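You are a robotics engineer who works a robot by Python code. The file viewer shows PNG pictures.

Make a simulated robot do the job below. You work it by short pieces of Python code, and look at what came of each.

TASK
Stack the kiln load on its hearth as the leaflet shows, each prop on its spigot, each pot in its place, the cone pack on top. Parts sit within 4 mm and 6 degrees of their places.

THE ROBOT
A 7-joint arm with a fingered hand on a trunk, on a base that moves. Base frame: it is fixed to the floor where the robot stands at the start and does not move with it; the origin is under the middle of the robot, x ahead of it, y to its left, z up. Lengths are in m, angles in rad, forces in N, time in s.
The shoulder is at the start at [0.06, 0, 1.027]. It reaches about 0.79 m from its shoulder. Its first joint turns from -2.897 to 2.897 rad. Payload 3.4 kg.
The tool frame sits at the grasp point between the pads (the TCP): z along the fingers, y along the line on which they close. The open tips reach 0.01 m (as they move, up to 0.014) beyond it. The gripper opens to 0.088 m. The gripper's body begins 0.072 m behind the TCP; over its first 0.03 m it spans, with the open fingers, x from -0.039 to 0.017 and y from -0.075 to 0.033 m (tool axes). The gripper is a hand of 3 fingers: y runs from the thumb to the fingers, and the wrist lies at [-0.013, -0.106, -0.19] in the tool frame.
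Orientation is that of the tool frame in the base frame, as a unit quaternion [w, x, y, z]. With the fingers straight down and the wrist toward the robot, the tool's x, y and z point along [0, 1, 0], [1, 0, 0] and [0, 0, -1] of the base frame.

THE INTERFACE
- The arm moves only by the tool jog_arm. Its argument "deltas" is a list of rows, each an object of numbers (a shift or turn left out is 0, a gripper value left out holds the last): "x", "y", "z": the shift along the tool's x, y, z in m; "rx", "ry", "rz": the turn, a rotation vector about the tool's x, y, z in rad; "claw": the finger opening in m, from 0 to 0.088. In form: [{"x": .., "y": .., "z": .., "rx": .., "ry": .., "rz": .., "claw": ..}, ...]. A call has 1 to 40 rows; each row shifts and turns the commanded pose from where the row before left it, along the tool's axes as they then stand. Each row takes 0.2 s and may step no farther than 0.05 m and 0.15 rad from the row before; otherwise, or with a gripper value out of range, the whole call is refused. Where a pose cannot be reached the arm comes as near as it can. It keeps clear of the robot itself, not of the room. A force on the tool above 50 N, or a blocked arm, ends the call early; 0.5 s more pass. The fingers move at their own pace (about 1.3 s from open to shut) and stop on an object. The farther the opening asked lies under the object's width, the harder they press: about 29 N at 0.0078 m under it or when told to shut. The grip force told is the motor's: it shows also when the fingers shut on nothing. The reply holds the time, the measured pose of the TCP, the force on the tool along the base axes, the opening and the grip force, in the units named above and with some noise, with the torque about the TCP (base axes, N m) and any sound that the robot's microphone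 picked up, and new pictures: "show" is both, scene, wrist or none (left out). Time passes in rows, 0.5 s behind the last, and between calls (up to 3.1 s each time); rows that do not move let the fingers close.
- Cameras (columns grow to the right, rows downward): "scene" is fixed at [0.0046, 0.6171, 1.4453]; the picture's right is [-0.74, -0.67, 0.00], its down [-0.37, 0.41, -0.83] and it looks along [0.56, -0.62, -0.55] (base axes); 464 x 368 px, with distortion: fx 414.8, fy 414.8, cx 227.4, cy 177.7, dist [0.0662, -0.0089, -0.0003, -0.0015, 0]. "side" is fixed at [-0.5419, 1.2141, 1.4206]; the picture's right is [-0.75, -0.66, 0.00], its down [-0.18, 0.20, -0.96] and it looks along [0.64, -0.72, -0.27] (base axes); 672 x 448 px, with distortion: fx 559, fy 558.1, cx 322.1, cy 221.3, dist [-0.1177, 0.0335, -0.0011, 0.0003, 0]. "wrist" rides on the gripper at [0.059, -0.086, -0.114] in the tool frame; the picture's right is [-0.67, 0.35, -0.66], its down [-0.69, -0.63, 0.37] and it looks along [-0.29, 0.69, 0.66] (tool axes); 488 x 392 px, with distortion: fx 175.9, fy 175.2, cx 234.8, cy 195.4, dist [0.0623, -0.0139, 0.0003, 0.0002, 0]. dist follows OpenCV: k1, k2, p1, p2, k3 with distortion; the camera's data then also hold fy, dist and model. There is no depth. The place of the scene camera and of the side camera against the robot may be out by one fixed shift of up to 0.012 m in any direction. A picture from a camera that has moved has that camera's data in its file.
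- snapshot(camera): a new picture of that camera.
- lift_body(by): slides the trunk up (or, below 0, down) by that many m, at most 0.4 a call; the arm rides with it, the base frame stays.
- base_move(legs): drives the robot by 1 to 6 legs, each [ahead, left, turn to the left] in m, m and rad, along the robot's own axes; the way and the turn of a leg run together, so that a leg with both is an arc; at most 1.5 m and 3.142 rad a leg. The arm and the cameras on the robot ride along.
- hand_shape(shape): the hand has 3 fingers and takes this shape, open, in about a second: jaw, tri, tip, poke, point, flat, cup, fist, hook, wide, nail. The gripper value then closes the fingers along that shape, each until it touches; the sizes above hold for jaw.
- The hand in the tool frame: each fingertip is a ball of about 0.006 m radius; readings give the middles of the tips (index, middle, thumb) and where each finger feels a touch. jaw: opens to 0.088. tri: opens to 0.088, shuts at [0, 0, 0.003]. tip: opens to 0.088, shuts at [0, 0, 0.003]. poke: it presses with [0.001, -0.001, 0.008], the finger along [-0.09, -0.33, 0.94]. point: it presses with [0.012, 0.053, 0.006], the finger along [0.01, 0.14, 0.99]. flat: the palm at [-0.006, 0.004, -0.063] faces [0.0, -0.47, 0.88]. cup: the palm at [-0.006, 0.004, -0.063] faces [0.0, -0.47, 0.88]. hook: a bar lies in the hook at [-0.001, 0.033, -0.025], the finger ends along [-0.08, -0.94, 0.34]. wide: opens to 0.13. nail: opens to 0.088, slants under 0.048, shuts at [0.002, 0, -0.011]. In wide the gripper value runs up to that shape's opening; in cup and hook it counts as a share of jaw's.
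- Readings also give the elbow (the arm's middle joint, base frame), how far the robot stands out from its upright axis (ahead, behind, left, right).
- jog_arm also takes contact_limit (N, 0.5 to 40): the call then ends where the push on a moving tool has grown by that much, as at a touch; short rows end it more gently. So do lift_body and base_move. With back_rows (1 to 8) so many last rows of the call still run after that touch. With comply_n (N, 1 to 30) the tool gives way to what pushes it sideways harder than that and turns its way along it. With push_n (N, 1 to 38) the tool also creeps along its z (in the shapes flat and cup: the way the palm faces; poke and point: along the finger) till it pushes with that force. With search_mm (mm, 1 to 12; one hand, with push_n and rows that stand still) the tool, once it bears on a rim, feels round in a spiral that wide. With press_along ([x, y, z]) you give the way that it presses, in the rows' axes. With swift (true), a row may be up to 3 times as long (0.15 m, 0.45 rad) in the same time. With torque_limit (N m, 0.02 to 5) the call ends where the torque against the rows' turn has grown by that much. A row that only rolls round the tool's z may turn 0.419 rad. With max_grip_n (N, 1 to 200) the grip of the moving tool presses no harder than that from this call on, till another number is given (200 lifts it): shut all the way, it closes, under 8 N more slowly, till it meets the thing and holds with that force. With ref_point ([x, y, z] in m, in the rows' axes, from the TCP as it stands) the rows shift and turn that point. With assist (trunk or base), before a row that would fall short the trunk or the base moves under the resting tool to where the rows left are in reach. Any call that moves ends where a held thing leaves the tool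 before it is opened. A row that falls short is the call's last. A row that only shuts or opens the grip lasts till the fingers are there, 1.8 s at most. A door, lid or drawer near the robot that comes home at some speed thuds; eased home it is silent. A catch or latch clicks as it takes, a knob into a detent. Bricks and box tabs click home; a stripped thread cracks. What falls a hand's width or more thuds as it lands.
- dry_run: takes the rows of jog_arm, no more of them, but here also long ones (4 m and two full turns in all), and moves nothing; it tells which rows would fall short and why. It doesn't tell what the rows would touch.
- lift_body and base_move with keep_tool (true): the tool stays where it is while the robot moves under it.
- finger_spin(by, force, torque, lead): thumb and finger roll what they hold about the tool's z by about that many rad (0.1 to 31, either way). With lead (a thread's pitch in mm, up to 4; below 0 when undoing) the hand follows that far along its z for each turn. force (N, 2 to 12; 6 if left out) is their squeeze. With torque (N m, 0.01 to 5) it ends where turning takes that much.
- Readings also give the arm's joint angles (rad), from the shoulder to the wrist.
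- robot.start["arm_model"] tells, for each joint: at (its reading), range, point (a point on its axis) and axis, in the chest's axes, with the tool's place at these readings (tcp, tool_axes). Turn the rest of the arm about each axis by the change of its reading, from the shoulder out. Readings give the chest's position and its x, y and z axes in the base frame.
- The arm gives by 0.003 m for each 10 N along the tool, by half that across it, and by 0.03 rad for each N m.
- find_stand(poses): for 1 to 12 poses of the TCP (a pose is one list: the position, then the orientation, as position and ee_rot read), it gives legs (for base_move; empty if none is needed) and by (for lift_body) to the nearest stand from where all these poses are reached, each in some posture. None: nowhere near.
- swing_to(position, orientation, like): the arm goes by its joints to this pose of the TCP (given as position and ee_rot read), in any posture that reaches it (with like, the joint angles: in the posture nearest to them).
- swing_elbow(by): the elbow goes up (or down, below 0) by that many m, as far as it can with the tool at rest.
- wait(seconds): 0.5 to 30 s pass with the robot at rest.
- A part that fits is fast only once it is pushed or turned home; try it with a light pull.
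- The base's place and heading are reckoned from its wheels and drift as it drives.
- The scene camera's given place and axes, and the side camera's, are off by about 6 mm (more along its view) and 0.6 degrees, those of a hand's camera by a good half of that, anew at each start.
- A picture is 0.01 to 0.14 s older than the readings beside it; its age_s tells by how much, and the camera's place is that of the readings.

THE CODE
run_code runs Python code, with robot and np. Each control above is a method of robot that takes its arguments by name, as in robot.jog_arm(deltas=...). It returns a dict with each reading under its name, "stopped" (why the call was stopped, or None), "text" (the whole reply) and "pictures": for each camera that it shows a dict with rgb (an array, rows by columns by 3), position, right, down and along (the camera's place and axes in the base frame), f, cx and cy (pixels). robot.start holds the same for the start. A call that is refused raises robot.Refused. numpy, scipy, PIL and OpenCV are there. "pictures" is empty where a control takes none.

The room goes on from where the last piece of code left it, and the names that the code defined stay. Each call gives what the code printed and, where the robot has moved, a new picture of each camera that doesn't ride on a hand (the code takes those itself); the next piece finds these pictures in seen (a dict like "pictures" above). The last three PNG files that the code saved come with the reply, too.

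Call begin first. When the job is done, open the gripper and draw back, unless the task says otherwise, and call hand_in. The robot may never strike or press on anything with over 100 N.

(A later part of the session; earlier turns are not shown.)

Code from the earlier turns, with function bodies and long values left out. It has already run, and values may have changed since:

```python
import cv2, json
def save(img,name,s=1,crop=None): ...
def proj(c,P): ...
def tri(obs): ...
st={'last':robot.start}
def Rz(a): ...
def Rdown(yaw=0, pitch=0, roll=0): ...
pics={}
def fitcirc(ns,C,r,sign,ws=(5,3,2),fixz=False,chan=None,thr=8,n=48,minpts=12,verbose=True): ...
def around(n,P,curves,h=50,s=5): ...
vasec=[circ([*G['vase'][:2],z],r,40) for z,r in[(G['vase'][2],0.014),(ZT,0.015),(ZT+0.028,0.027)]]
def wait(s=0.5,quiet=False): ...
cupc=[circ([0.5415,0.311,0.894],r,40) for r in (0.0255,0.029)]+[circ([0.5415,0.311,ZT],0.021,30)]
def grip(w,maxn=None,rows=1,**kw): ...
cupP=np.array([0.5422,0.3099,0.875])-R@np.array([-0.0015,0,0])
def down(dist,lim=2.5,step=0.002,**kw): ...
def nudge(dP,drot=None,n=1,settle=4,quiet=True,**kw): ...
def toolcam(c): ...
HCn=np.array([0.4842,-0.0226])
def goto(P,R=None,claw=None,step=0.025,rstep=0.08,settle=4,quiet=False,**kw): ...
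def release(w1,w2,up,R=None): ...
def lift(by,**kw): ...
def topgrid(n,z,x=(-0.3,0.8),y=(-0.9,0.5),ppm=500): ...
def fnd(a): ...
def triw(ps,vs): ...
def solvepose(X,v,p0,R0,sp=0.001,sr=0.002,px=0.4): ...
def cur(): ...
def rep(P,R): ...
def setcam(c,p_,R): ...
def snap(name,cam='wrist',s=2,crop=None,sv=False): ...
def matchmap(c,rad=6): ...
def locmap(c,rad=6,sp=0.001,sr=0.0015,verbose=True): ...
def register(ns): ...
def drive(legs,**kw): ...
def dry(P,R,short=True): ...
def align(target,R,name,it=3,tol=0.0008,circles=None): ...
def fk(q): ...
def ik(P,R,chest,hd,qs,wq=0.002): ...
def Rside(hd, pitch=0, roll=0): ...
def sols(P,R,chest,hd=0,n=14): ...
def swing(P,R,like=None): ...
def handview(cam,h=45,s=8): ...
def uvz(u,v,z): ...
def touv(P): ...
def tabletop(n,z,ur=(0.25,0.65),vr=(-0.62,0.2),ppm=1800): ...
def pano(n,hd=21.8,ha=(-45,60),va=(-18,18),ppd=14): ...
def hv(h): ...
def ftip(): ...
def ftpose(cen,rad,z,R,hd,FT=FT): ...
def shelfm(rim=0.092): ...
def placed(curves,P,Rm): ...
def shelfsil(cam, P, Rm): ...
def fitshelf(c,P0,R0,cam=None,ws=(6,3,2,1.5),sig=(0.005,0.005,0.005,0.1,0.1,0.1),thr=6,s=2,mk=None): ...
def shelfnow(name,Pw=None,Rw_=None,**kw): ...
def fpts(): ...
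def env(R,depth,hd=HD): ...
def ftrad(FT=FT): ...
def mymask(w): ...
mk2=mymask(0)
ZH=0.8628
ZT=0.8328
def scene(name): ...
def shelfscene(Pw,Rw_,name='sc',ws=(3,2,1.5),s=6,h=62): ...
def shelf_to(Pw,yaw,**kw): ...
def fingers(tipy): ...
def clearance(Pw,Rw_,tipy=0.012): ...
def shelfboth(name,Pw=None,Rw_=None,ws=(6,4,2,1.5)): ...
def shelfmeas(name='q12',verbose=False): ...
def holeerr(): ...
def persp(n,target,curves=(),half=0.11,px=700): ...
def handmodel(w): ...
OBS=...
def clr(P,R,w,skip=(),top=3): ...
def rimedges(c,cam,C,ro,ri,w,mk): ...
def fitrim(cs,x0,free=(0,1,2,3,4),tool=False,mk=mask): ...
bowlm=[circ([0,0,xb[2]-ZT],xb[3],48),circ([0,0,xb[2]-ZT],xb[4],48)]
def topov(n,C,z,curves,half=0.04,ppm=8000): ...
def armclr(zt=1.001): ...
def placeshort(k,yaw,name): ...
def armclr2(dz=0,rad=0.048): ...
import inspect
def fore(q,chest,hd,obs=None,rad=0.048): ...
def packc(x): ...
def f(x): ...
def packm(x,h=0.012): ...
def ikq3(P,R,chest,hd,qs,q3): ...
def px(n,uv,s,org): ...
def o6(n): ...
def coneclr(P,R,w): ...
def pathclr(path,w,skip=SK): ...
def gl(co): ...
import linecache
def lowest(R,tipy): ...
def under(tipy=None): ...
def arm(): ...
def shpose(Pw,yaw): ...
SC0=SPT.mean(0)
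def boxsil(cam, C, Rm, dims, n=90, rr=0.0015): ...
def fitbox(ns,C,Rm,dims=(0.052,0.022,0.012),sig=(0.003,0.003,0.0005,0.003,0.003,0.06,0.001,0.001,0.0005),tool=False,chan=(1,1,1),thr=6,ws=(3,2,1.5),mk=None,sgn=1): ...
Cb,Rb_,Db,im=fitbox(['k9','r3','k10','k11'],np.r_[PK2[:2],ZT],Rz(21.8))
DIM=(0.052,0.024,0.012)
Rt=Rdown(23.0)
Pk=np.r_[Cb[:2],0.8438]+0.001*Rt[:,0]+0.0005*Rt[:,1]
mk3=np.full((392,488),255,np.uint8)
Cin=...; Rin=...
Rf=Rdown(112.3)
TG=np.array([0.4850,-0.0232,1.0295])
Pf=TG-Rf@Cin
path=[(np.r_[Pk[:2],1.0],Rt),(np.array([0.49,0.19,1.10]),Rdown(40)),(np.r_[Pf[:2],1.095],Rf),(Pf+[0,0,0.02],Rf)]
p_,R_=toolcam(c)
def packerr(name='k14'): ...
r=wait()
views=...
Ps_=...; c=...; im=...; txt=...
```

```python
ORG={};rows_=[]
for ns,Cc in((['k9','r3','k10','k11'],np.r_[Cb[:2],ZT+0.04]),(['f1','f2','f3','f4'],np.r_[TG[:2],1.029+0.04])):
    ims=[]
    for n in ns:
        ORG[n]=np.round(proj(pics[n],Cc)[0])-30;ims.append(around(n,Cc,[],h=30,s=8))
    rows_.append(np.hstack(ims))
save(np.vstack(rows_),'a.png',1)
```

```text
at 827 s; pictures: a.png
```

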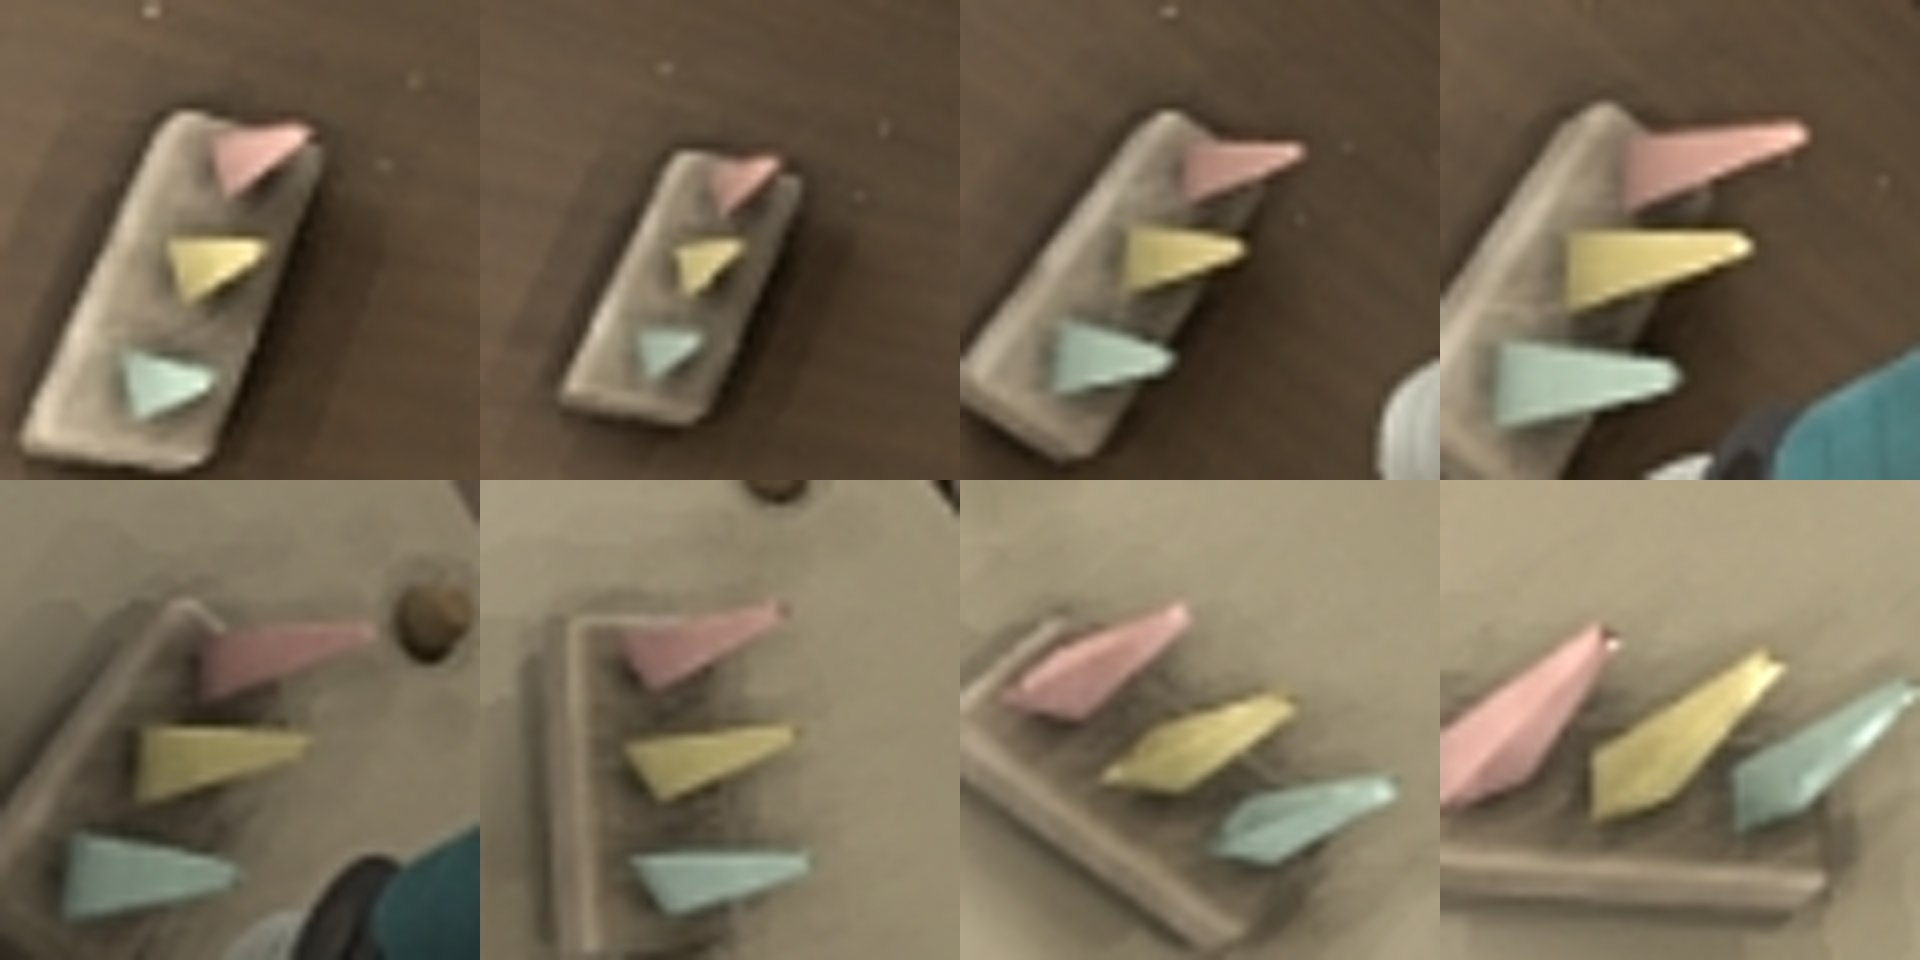

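```python
A_={'k9':[(302,134),(256,248),(203,381)],'r3':[(772-480,164),(737-480,247),(693-480,339)],'k10':[(1295-960,151),(1236-960,248),(1162-960,358)],'k11':[(1796-1440,133),(1739-1440,245),(1668-1440,376)]}
B_={'f1':[(364,631-480),(302,743-480),(232,876-480)],'f2':[(778-480,610-480),(792-480,735-480),(803-480,861-480)],'f3':[(1180-960,614-480),(1284-960,705-480),(1383-960,790-480)],'f4':[(1607-1440,636-480),(1770-1440,663-480),(1910-1440,688-480)]}
TA=[];TB=[]
for k in range(3):
    P,res=tri([px(n,v[k],8,ORG[n]) for n,v in A_.items()]);TA.append(Rb_.T@(P-Cb));print(TA[-1]*1000,res)
    P,res=tri([px(n,v[k],8,ORG[n]) for n,v in B_.items()]);TB.append(P);print('   ',P,res)
TA=np.array(TA);TB=np.array(TB);print('pack',(TB-TA@Rz(112).T).mean(0),'yaw',np.degrees(np.arctan2(*(TB[0]-TB[2])[1::-1])),'HC',HCn)
for n in('f3','f4','r1','r2','r3','k10'):
    try: print(n,end=' ');fitcirc([n],np.r_[HCn,ZH],0.1,-1,ws=(2,1.5),fixz=True,minpts=5)
    except Exception as ex: print('none')
```

```text
[12.726   0.2573 54.8205] [[-0.1, -0.0], [-0.0, -0.1], [0.1, 0.2], [-0.1, 0.1]]
    [ 0.4819 -0.0119  1.0855] [[-0.2, -0.1], [0.2, 0.1], [-0.0, -0.1], [-0.0, -0.0]]
[-4.0784  0.1217 54.9854] [[0.2, 0.0], [-0.1, -0.0], [-0.0, 0.1], [-0.0, -0.1]]
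    [ 0.4883 -0.0277  1.0851] [[-0.5, -0.1], [-0.1, -0.2], [0.5, -0.4], [-0.0, 0.1]]
[-21.6342   0.5899  55.6913] [[0.0, -0.3], [-0.1, 0.1], [0.0, 0.2], [-0.0, -0.1]]
    [ 0.4946 -0.0434  1.0847] [[-1.1, -0.6], [0.1, 0.2], [0.7, -0.8], [-0.2, -0.0]]
pack [ 0.487  -0.0235  1.03  ] yaw 111.89350255737416 HC [ 0.4842 -0.0226]
f3 [ 0.4849 -0.0229  0.8628  0.1003] med res mm 0.10 [('f3', 14)]
f4 [ 0.4863 -0.0227  0.8628  0.102 ] med res mm 0.34 [('f4', 17)]
r1 [ 0.4835 -0.0225  0.8628  0.0999] med res mm 0.15 [('r1', 25)]
r2 [ 0.4837 -0.0213  0.8628  0.0995] med res mm 0.24 [('r2', 23)]
r3 [ 0.4834 -0.0202  0.8628  0.0988] med res mm 0.23 [('r3', 9)]
k10 [ 0.4826 -0.0202  0.8628  0.1001] med res mm 0.28 [('k10', 10)]
at 827 s; pictures: none, as the robot has not moved
```

```python
Pg=np.array([0.487,-0.0235,1.0287])-Rf@np.array([-0.001,-0.001,0.011])
path=[(np.array([0.48,-0.05,1.14]),Rdown(45)),(np.r_[Pg[:2],1.125],Rf)]
pathclr(path,0.069,skip=())
for P,R in path:
    assert dry(P,R);goto(P,R,step=0.02,quiet=True)
goto(np.r_[Pg[:2],1.11],Rf,step=0.008)
def shelfrel(name='k15'):
    c=snap(name);locmap(c,verbose=False);p_,R_=toolcam(c)
    Ps_,Rs_,im,txt=fitshelf(c,np.r_[0.486,-0.024,1.0188],Rz(82),cam=c,ws=(3,2,1.5),s=2,sig=(0.003,0.003,0.0005,0.005,0.005,0.005),mk=mk3&mk2)
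    d_=p_-Ps_;print('TCP - shelf mm',np.round(d_*1000,1),txt);return d_
want=Pg[:2]-[0.4862,-0.0239];d_=shelfrel();print('want',want*1000)
assert np.abs(d_[:2]-want).max()<0.0025
goto(Pg+[0,0,0.035],Rf,step=0.008,contact_limit=2,quiet=True);d_=shelfrel()
goto(Pg+[0,0,0.008],Rf,step=0.005,contact_limit=2,quiet=True);d_=shelfrel()
goto(Pg+[0,0,0.0003],Rf,step=0.002,contact_limit=2);d_=shelfrel()
save(around('k15',Pg,[],h=60,s=7),'a.png',1)
```

```text
('pack', 43)
('pack', 29)
every row is in reach
every row is in reach
t 836.4 p [ 0.4878 -0.0147  1.1114] F [0.1, 0.4, -0.9] T [-0.05, 0.0, 0.0] w 0.0705 g 0.0 
   err mm [-1.1 -1.5 -1.4] deg [0.05 0.36 0.21]
TCP - shelf mm [-0.2  3.  91.6] n [64, 0, 0, 20, 14] res 0.15
want [-0.5047  0.9458]
TCP - shelf mm [-1.7  0.7 55.2] n [49, 7, 0, 20, 11] res 0.18
TCP - shelf mm [-1.   1.5 28.6] n [45, 5, 0, 21, 10] res 0.19
t 842.8 p [ 0.4867 -0.0169  1.0395] F [1.0, -0.5, 0.3] T [0.0, 0.0, -0.04] w 0.0705 g 0.0 
   err mm [-0.   0.7  0.5] deg [ 0.13 -0.09 -0.12]
TCP - shelf mm [-0.4  1.6 21.2] n [38, 4, 0, 20, 9] res 0.15
at 843 s; pictures: scene, side, a.png
```

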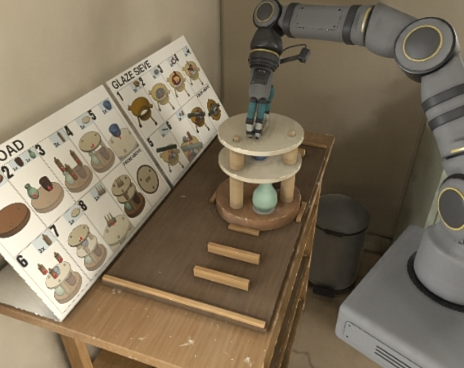

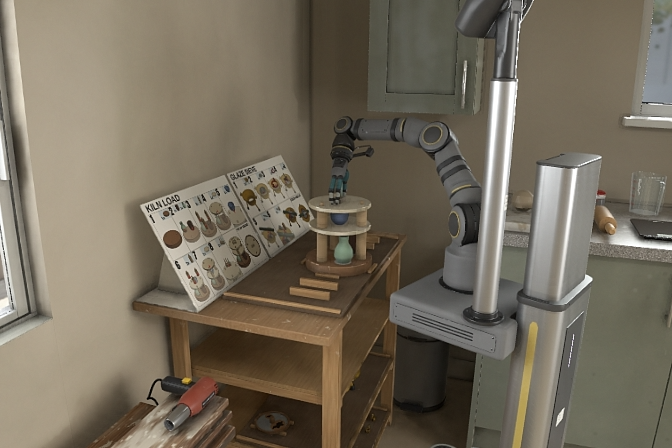

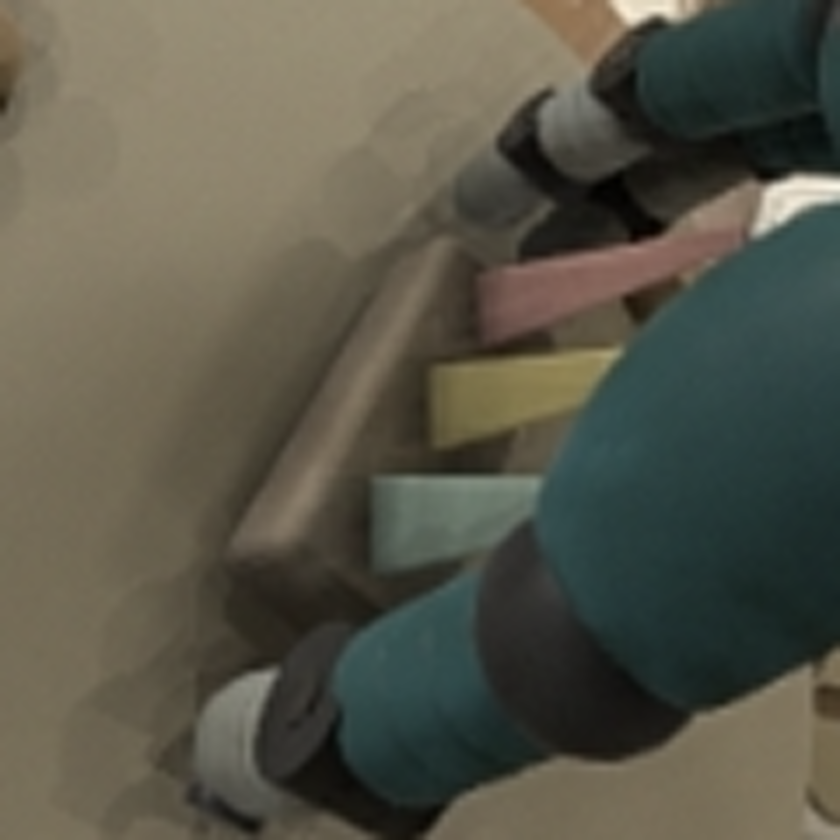

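```python
grip(0.058,rows=1);r=grip(0.0,maxn=7,rows=2);print(r.get('touch'))
t_=np.array(r['touch']);yc=((t_[0,1]+t_[1,1])/2+t_[2,1])/2
Cin=np.array([-0.0007,yc,0.0107]);wantD=np.array([-0.0013,0.0007])
nudge([0,0,0.003])
for i in range(5):
    d_=shelfrel();e=wantD-(d_+Rf@Cin)[:2];print('  e',e*1000)
    if np.abs(e).max()<0.0006: break
    nudge([e[0]*.8,e[1]*.8,0])
r=down(0.007,lim=1.5,step=0.001);r=wait();print(r['mean force'],cur()[0]);d_=shelfrel();print('  e',(wantD-(d_+Rf@Cin)[:2])*1000)
```

```text
t 844.0 p [ 0.4867 -0.017   1.0395] F [0.0, -0.4, 0.3] T [0.0, 0.0, 0.02] w 0.0606 g 0.0 
t 845.4 p [ 0.4867 -0.017   1.0394] F [0.2, 0.4, 0.2] T [0.02, 0.02, -0.02] w 0.0475 g 7.1 
[[0.0055, 0.0237, 0.0029], [-0.0089, 0.0243, 0.0023], [0.0002, -0.028, 0.0031]]
TCP - shelf mm [-0.3  1.7 23.9] n [43, 3, 0, 21, 11] res 0.26
  e [-2.421   0.5759]
TCP - shelf mm [-2.6  2.1 23.2] n [41, 4, 0, 19, 10] res 0.21
  e [-0.0809  0.1482]
t 849.1 p [ 0.4848 -0.0162  1.0395] F [0.2, 0.0, 1.4] T [-0.02, -0.03, 0.01] w 0.0475 g 6.9 STOP:stopped in row 6: the force on the tool changed by as much as was asked; the commanded pose now lies on the row's line, as far along as the tool got
t 849.7 p [ 0.4847 -0.016   1.0402] F [0.0, -0.1, 1.0] T [-0.03, 0.01, 0.0] w 0.0475 g 6.6 
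[0.12, -0.25, 1.42] [ 0.4837 -0.0227  1.0402]
TCP - shelf mm [-3.   1.9 20.3] n [35, 5, 0, 20, 9] res 0.19
  e [0.2822 0.4226]
at 850 s; pictures: scene, side
```

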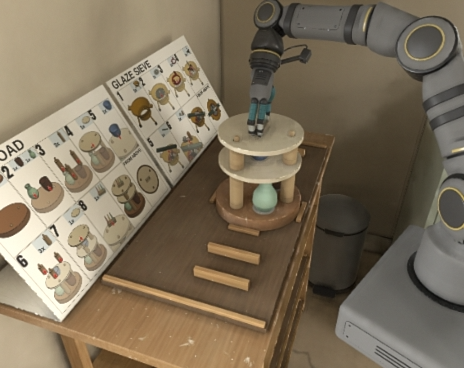

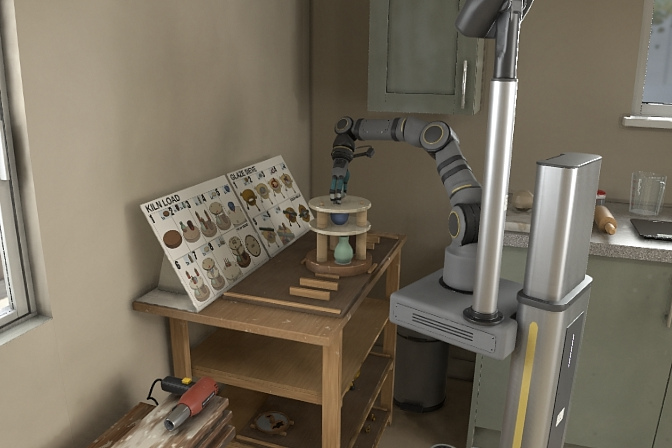

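```python
release(0.058,0.069,0.078,Rf)
c=snap('g1');locmap(c)
for i,(P,R) in enumerate(views):
    if dry(P,R):
        goto(P,R,step=0.02,quiet=True);c=snap('g%d'%(i+2));locmap(c)
ims=[];Cc=np.r_[TG[:2],1.029+0.045]
for n in('g1','g2','g3','g4'):
    ORG[n]=np.round(proj(pics[n],Cc)[0])-30;ims.append(around(n,Cc,[],h=30,s=8))
    c=pics[n];Ps_,Rs_,im,txt=fitshelf(c,np.r_[SC0,1.0192],Rz(82),cam=c,ws=(3,2,1.5),s=2,sig=(0.003,0.003,0.0007,0.005,0.005,0.005));print(n,Ps_,txt)
save(np.hstack(ims),'a.png',1)
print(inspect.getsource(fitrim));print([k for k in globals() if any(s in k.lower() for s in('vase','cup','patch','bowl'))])
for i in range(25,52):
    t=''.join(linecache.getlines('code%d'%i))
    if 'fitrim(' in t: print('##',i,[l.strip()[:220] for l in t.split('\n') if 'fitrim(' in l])
```

```text
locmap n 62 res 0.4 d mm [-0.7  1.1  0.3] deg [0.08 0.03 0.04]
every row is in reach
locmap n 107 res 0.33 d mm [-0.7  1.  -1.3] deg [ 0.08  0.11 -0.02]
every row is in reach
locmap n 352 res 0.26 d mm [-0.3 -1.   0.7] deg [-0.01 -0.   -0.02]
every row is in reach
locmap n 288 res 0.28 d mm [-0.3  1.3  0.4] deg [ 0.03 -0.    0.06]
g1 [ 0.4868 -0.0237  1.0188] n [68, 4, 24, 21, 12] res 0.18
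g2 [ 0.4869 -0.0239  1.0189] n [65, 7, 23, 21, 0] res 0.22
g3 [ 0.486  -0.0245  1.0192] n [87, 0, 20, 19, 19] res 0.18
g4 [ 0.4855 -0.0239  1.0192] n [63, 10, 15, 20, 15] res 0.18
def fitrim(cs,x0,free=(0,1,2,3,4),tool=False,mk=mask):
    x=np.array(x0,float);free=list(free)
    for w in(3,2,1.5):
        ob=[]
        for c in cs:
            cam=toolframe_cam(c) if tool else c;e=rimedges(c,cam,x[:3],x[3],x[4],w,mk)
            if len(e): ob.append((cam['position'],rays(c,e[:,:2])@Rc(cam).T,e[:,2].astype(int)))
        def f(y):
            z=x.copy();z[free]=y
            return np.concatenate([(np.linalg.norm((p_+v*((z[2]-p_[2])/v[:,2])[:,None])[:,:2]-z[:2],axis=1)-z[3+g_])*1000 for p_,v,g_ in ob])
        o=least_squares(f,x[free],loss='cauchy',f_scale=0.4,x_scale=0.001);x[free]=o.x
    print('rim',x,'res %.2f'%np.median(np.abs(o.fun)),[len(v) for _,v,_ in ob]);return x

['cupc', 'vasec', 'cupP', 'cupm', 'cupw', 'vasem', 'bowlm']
at 863 s; pictures: scene, side, a.png
```

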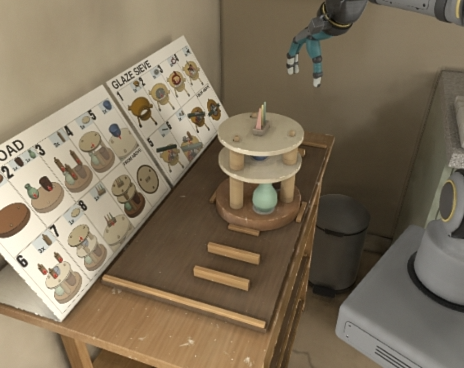

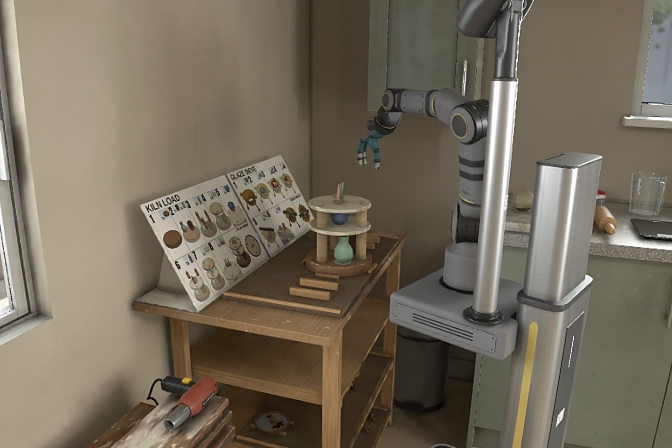

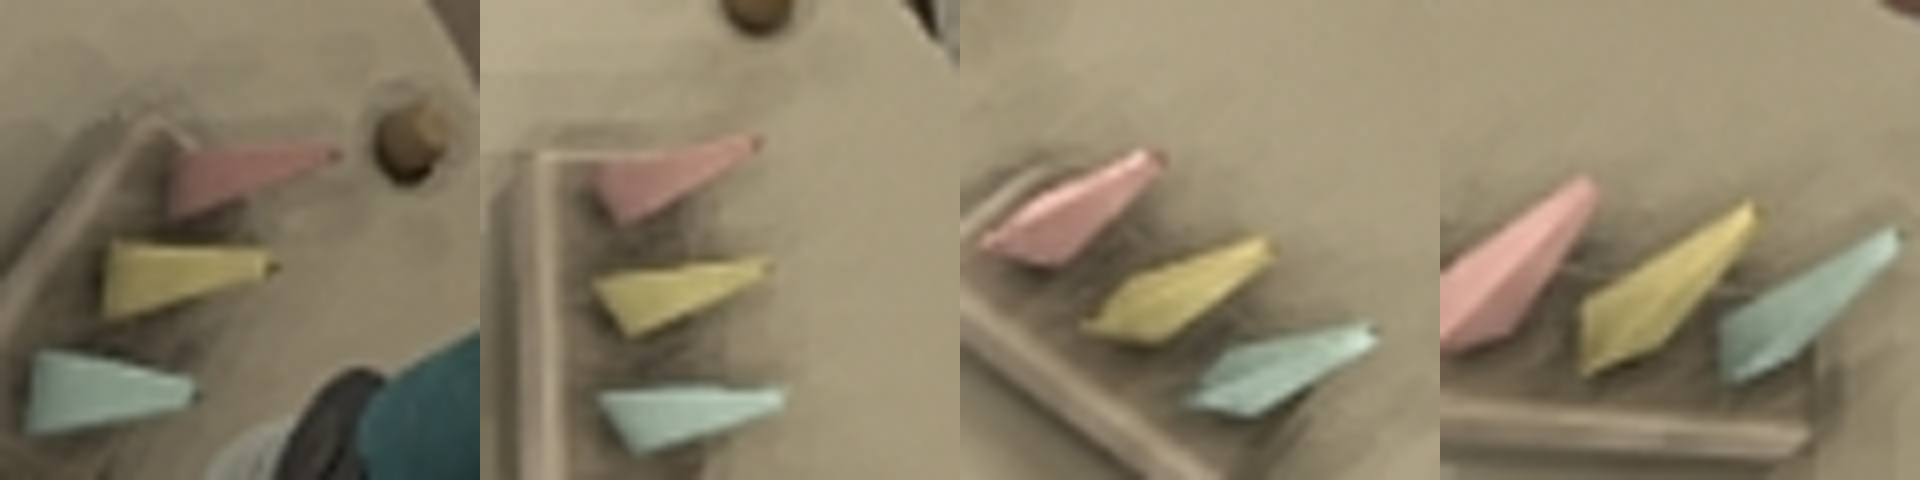

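```python
B_={'g1':[(332,154),(271,267),(196,392)],'g2':[(753-480,143),(767-480,267),(781-480,398)],'g3':[(1157-960,158),(1267-960,248),(1369-960,334)],'g4':[(1590-1440,185),(1755-1440,211),(1897-1440,237)]}
TB=np.array([tri([px(n,v[k],8,ORG[n]) for n,v in B_.items()])[0] for k in range(3)])
pk=(TB-TA@Rz(112).T).mean(0);print('pack',pk,'yaw',np.degrees(np.arctan2(*(TB[0]-TB[2])[1::-1])),'off hearth mm',(pk[:2]-HCn)*1000)
path=[(uvz(0.40,-0.43,1.13),Rdown(10)),(uvz(0.40,-0.45,0.92),Rdown(21.8,20))]
pathclr(path,0.069,skip=())
for P,R in path:
    print(clr(P,R,0.069))
    assert clr(P,R,0.069)[0][1]>30 and dry(P,R)
    goto(P,R,step=0.02,quiet=True);armclr2();arm()
c=snap('h1');locmap(c)
print(cupc,vasec,cupP);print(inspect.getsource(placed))
save(persp('h1',[*HCn,0.96],[],half=0.14,px=800),'a.png',1)
c=scene('fin');save(around(c,[*HCn,0.96],[],h=75,s=6),'b.png',1)
```

```text
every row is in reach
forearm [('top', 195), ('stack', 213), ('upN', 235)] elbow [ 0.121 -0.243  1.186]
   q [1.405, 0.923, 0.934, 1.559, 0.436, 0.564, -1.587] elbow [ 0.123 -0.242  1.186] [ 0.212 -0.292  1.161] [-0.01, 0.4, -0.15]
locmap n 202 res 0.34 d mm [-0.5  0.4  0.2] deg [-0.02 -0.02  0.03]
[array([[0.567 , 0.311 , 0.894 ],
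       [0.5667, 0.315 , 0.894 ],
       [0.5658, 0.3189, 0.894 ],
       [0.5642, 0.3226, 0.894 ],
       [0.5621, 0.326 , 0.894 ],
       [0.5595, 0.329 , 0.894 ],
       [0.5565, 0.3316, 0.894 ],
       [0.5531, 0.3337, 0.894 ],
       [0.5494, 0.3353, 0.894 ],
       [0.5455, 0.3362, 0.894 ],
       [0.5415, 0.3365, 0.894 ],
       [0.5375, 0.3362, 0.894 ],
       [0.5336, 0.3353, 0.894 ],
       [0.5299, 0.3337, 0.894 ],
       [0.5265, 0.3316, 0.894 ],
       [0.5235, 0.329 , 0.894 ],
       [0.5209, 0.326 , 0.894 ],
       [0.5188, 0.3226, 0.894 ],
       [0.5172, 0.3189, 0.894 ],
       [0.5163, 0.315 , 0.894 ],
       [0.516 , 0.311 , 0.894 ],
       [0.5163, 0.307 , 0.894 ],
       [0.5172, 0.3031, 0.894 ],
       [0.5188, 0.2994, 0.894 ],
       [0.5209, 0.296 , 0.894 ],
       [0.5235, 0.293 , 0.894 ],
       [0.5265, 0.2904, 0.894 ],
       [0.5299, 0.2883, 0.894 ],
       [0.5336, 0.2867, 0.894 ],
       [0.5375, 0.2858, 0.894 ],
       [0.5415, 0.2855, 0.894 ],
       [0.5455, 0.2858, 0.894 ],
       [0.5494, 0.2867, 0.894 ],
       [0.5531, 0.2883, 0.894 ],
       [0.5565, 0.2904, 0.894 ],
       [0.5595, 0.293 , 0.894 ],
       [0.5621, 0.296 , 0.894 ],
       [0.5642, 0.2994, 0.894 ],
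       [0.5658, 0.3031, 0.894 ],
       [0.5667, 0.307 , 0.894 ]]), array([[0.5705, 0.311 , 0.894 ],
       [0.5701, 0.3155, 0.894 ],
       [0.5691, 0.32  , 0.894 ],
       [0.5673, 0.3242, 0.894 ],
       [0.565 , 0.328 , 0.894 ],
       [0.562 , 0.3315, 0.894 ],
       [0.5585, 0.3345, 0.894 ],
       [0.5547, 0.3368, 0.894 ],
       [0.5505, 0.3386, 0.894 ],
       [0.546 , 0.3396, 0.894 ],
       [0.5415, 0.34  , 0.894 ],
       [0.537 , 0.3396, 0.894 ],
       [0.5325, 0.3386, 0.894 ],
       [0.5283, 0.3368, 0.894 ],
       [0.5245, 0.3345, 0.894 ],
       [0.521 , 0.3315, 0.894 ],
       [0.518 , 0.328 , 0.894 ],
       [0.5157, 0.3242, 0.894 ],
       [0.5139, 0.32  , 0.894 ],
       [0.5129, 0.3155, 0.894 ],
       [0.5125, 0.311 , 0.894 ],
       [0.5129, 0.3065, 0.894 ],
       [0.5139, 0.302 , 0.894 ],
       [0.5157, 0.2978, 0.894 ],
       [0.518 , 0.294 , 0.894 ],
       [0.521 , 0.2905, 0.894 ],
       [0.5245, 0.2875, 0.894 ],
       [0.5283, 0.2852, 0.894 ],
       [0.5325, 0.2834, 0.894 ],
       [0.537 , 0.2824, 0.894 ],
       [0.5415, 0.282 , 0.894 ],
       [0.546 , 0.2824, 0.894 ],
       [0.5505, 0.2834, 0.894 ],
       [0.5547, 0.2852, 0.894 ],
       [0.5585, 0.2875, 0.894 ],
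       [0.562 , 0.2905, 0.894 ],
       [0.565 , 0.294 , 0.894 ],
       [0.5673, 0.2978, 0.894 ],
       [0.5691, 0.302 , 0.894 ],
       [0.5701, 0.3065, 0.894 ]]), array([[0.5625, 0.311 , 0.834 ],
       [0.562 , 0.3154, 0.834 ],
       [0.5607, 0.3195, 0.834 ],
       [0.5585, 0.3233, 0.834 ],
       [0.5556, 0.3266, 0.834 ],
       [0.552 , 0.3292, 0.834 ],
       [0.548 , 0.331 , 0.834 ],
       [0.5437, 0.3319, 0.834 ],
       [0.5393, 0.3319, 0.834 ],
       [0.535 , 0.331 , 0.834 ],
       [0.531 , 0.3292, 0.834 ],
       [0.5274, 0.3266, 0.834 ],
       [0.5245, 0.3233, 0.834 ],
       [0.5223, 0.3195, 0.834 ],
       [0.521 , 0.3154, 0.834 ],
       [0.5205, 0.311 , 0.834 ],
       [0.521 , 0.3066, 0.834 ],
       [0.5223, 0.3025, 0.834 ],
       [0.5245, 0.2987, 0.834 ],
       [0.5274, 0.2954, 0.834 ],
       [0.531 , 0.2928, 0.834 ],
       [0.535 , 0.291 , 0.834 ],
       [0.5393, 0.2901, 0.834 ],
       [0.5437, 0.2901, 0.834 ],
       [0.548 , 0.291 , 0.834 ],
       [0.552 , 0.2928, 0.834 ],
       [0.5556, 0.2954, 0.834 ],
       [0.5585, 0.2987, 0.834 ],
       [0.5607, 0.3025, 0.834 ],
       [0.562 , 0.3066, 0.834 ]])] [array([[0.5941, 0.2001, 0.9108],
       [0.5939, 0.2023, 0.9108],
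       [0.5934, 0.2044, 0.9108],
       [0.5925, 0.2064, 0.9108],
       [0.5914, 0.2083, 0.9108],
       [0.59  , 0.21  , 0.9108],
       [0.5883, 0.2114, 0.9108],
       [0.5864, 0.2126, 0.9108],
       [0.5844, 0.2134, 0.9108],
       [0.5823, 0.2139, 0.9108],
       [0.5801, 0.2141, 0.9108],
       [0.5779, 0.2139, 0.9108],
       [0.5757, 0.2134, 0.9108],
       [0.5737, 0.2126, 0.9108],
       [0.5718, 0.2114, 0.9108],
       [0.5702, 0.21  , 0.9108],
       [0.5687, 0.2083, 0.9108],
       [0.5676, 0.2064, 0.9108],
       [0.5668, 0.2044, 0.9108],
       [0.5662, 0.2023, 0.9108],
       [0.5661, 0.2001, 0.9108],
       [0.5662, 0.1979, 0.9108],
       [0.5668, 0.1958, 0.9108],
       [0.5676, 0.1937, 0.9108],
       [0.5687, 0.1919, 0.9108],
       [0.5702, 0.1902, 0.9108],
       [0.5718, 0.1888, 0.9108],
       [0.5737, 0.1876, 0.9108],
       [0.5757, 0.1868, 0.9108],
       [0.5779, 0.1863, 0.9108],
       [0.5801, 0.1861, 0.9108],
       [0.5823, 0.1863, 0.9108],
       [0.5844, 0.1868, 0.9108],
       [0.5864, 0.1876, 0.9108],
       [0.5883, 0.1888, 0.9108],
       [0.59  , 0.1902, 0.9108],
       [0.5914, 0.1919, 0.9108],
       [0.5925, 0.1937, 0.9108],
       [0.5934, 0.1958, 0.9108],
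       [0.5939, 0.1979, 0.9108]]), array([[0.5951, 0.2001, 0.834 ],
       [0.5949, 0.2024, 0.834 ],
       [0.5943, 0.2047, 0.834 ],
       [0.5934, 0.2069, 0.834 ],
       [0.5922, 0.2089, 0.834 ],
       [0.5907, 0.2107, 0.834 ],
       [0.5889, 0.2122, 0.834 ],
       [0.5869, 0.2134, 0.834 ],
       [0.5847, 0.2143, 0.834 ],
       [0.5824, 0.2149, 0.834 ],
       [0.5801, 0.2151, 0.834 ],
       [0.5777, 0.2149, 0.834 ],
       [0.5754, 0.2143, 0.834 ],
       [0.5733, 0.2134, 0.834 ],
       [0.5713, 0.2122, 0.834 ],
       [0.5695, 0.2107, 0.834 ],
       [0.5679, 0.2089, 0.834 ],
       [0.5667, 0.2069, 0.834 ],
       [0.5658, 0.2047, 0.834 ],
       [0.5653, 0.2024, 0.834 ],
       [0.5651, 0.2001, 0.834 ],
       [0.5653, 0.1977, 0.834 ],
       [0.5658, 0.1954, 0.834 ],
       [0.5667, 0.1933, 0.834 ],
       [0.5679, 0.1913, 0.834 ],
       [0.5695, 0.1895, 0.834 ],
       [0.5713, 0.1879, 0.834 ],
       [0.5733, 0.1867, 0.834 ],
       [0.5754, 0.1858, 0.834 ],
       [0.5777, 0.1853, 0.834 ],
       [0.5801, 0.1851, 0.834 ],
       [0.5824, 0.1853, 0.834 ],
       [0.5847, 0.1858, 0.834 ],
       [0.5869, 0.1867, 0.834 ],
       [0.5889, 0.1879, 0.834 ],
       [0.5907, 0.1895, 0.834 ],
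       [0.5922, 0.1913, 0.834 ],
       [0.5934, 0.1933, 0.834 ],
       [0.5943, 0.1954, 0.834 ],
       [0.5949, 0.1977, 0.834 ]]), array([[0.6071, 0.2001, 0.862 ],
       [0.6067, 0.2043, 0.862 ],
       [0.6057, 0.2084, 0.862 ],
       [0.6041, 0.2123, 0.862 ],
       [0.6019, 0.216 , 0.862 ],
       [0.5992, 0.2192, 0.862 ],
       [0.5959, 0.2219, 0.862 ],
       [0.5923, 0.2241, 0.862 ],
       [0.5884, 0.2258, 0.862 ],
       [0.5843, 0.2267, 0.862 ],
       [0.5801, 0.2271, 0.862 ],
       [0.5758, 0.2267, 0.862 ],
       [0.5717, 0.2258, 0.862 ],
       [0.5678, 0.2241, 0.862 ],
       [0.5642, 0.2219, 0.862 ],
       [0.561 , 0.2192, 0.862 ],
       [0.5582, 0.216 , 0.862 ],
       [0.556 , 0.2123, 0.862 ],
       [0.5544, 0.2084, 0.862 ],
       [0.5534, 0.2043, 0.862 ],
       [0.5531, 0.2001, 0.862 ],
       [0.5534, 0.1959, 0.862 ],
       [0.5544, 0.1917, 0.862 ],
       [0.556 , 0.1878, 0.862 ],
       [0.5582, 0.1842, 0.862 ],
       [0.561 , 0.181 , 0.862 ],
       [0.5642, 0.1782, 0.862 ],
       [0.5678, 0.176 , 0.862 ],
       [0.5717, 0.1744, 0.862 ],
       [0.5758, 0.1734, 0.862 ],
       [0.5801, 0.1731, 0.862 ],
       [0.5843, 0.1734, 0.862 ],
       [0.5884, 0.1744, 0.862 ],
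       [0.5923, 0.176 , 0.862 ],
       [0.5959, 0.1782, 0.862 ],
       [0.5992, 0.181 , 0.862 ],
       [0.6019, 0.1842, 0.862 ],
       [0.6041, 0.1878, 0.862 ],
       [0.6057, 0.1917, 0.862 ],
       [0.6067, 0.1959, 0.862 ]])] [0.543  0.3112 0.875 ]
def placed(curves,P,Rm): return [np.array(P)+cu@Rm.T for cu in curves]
at 869 s; pictures: scene, side, a.png, b.png
```

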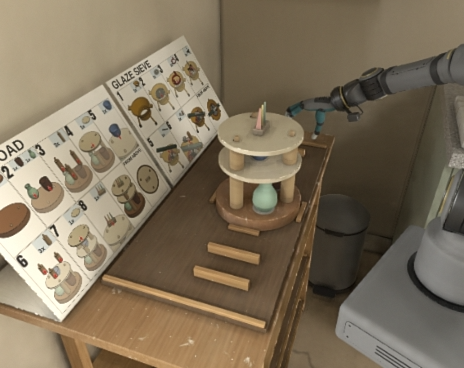

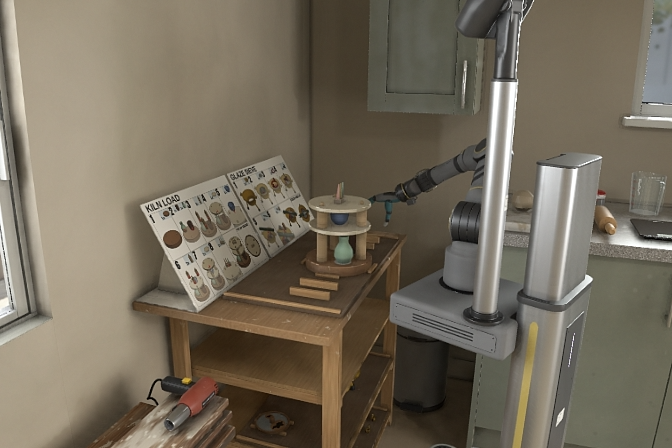

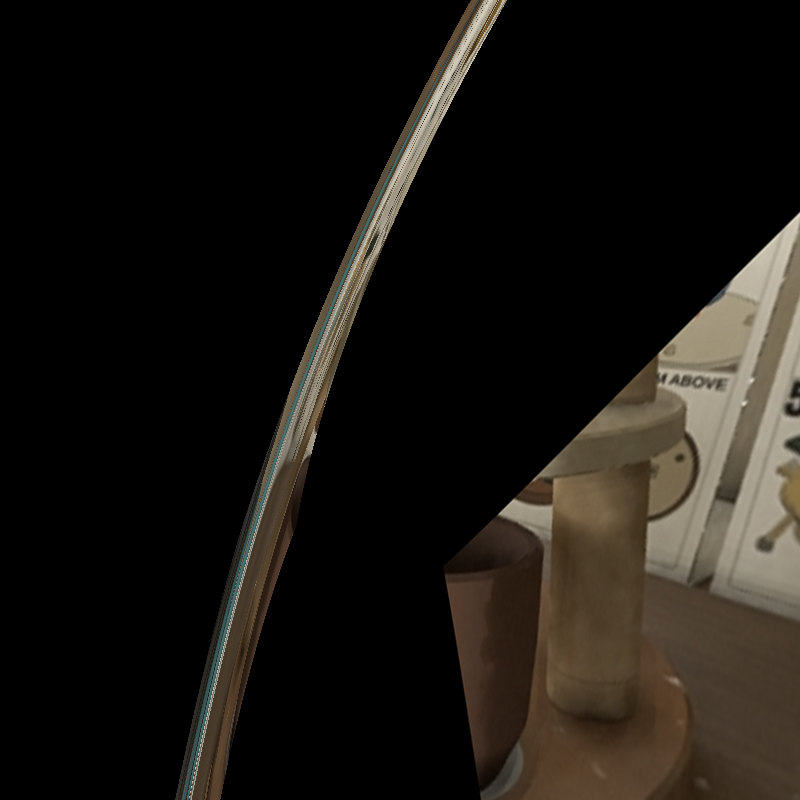

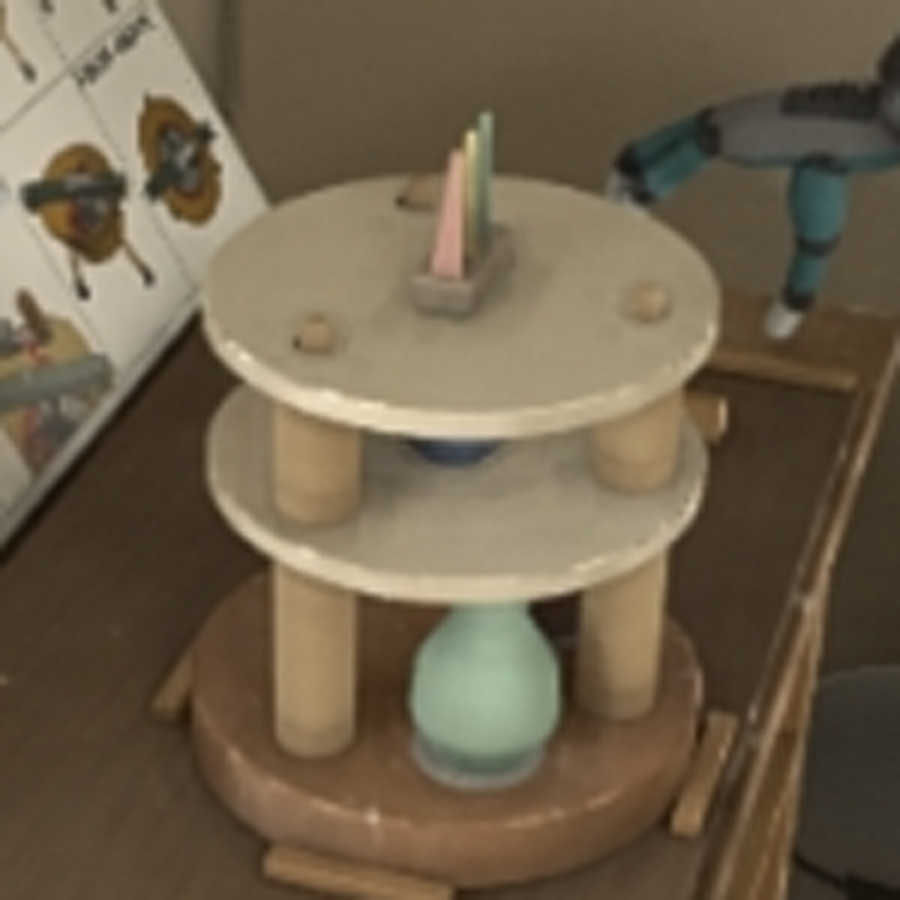

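```python
print('pack',pk,'yaw',np.degrees(np.arctan2(*(TB[0]-TB[2])[1::-1])),'off hearth mm',(pk[:2]-HCn)*1000)
P,R=uvz(0.43,-0.42,0.93),Rdown(62,20)
pathclr([(P,R)],0.069,skip=());print(clr(P,R,0.069))
assert clr(P,R,0.069)[0][1]>30 and dry(P,R)
goto(P,R,step=0.02,quiet=True);armclr2();arm()
c=snap('h2');locmap(c)
cur_=placed(bowlm,[*HCn,0.9636],np.eye(3)) if isinstance(bowlm,list) else []
save(np.hstack([persp('h2',[*HCn,0.96],[],half=0.14,px=800),persp('h2',[*HCn,0.96],cur_,half=0.14,px=800)]),'a.png',1)
```

```text
pack [ 0.4859 -0.0243  1.0297] yaw 110.9406131769706 off hearth mm [ 1.6527 -1.7128]
('top', 90)
[('top', 90), ('stack', 92), ('upR', 110)]
every row is in reach
forearm [('top', 192), ('stack', 218), ('upN', 223)] elbow [ 0.224 -0.226  1.103]
   q [0.965, 1.262, 0.853, 0.702, 0.187, 1.452, -1.698] elbow [ 0.226 -0.224  1.103] [ 0.307 -0.291  1.109] [-0.34, -0.18, 0.4]
locmap n 66 res 0.51 d mm [ 0.2  0.  -0.5] deg [-0.01  0.02 -0.02]
at 872 s; pictures: scene, side, a.png
```

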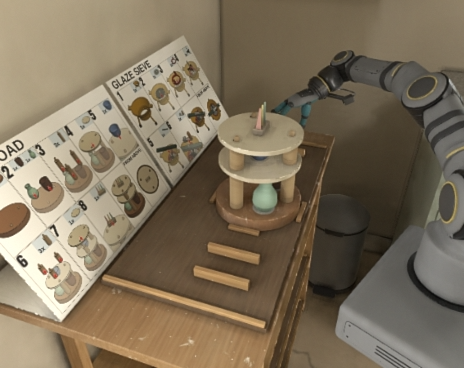

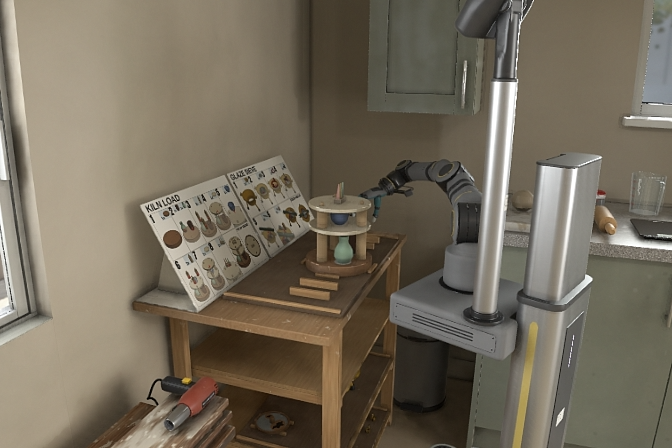

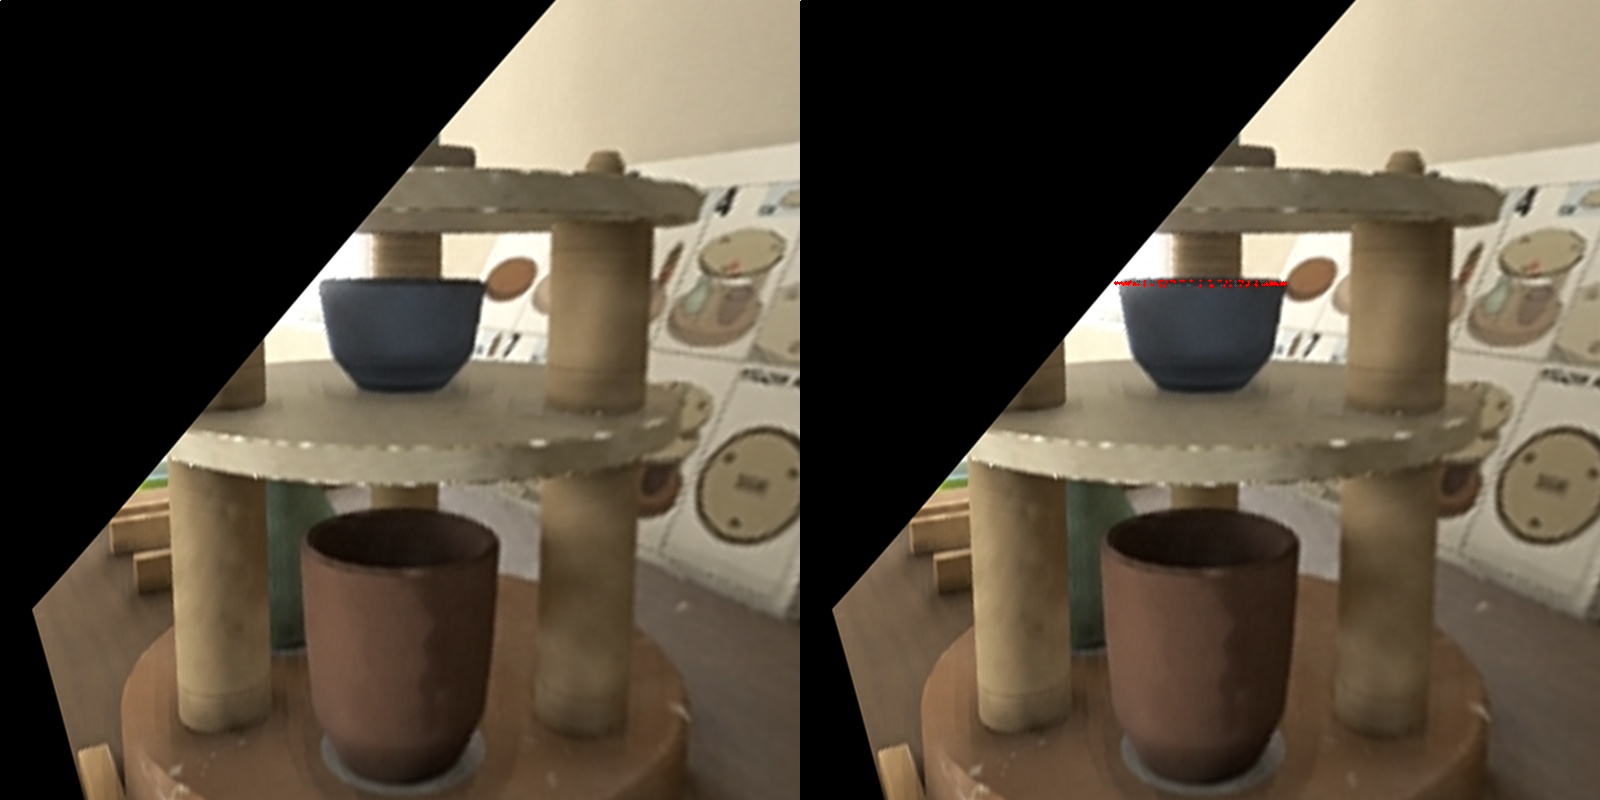

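```python
path=[(uvz(0.40,-0.45,0.96),Rdown(30,10)),(uvz(0.36,-0.43,1.14),Rdown(5)),(np.array([0.40,-0.25,1.22]),Rdown(0))]
pathclr(path,0.088,skip=())
for P,R in path:
    assert dry(P,R);goto(P,R,step=0.025,quiet=True);arm()
grip(0.088,rows=2);r=wait(3);print(r['text'][:300])
c2=scene('fin2');d_=np.abs(c2['rgb'].astype(int)-pics['fin']['rgb'])[100:240,205:300].mean();print('change',d_)
cs=snap('fin3','side');save(np.hstack([around(c2,[*HCn,0.96],[],h=75,s=5),cv2.resize(cs['rgb'][170:290,280:400],(750,750),interpolation=cv2.INTER_CUBIC)]),'a.png',1)
```

```text
('top', 87)
('top', 134)
('top', 177)
every row is in reach
   q [1.203, 0.831, 0.791, 1.307, 0.269, 0.874, -1.37] elbow [ 0.158 -0.215  1.203] [ 0.246 -0.272  1.198] [0.03, -0.14, 0.04]
every row is in reach
   q [1.108, 0.363, 0.635, 1.213, 0.182, 1.112, -0.696] elbow [ 0.131 -0.126  1.279] [ 0.212 -0.18   1.318] [-0.03, -0.13, 0.3]
every row is in reach
   q [1.328, 0.016, 0.56, 1.326, 0.442, 1.332, -0.78] elbow [ 0.085 -0.057  1.305] [ 0.149 -0.119  1.362] [-0.52, 0.63, 0.43]
t 884.0 p [ 0.4038 -0.2441  1.2194] F [-0.4, 0.6, 0.0] T [0.02, 0.0, -0.01] w 0.0814 g 0.1 
t 887.5 p [ 0.4038 -0.2441  1.2194] F [0.7, -0.3, 0.1] T [0.01, 0.02, -0.01] w 0.0814 g 0.1 
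t: 887.5
position: [0.4038, -0.2441, 1.2194]
ee_rot: [0.001, 0.702, 0.712, 0.002]
wrist_force: [0.7, -0.3, 0.1]
mean force: [0.03, -0.04, 0.03]
wrist_torque: [0.01, 0.02, -0.01]
gripper_width: 0.0814
grasp_force: 0.1
shape: jaw
fingertips: [[0.0048, 0.0494, 0.0017], [-0.009, 0.0501, 0.003], [0.0004,
change 2.4077443609022557
at 889 s; pictures: scene, side, a.png
```

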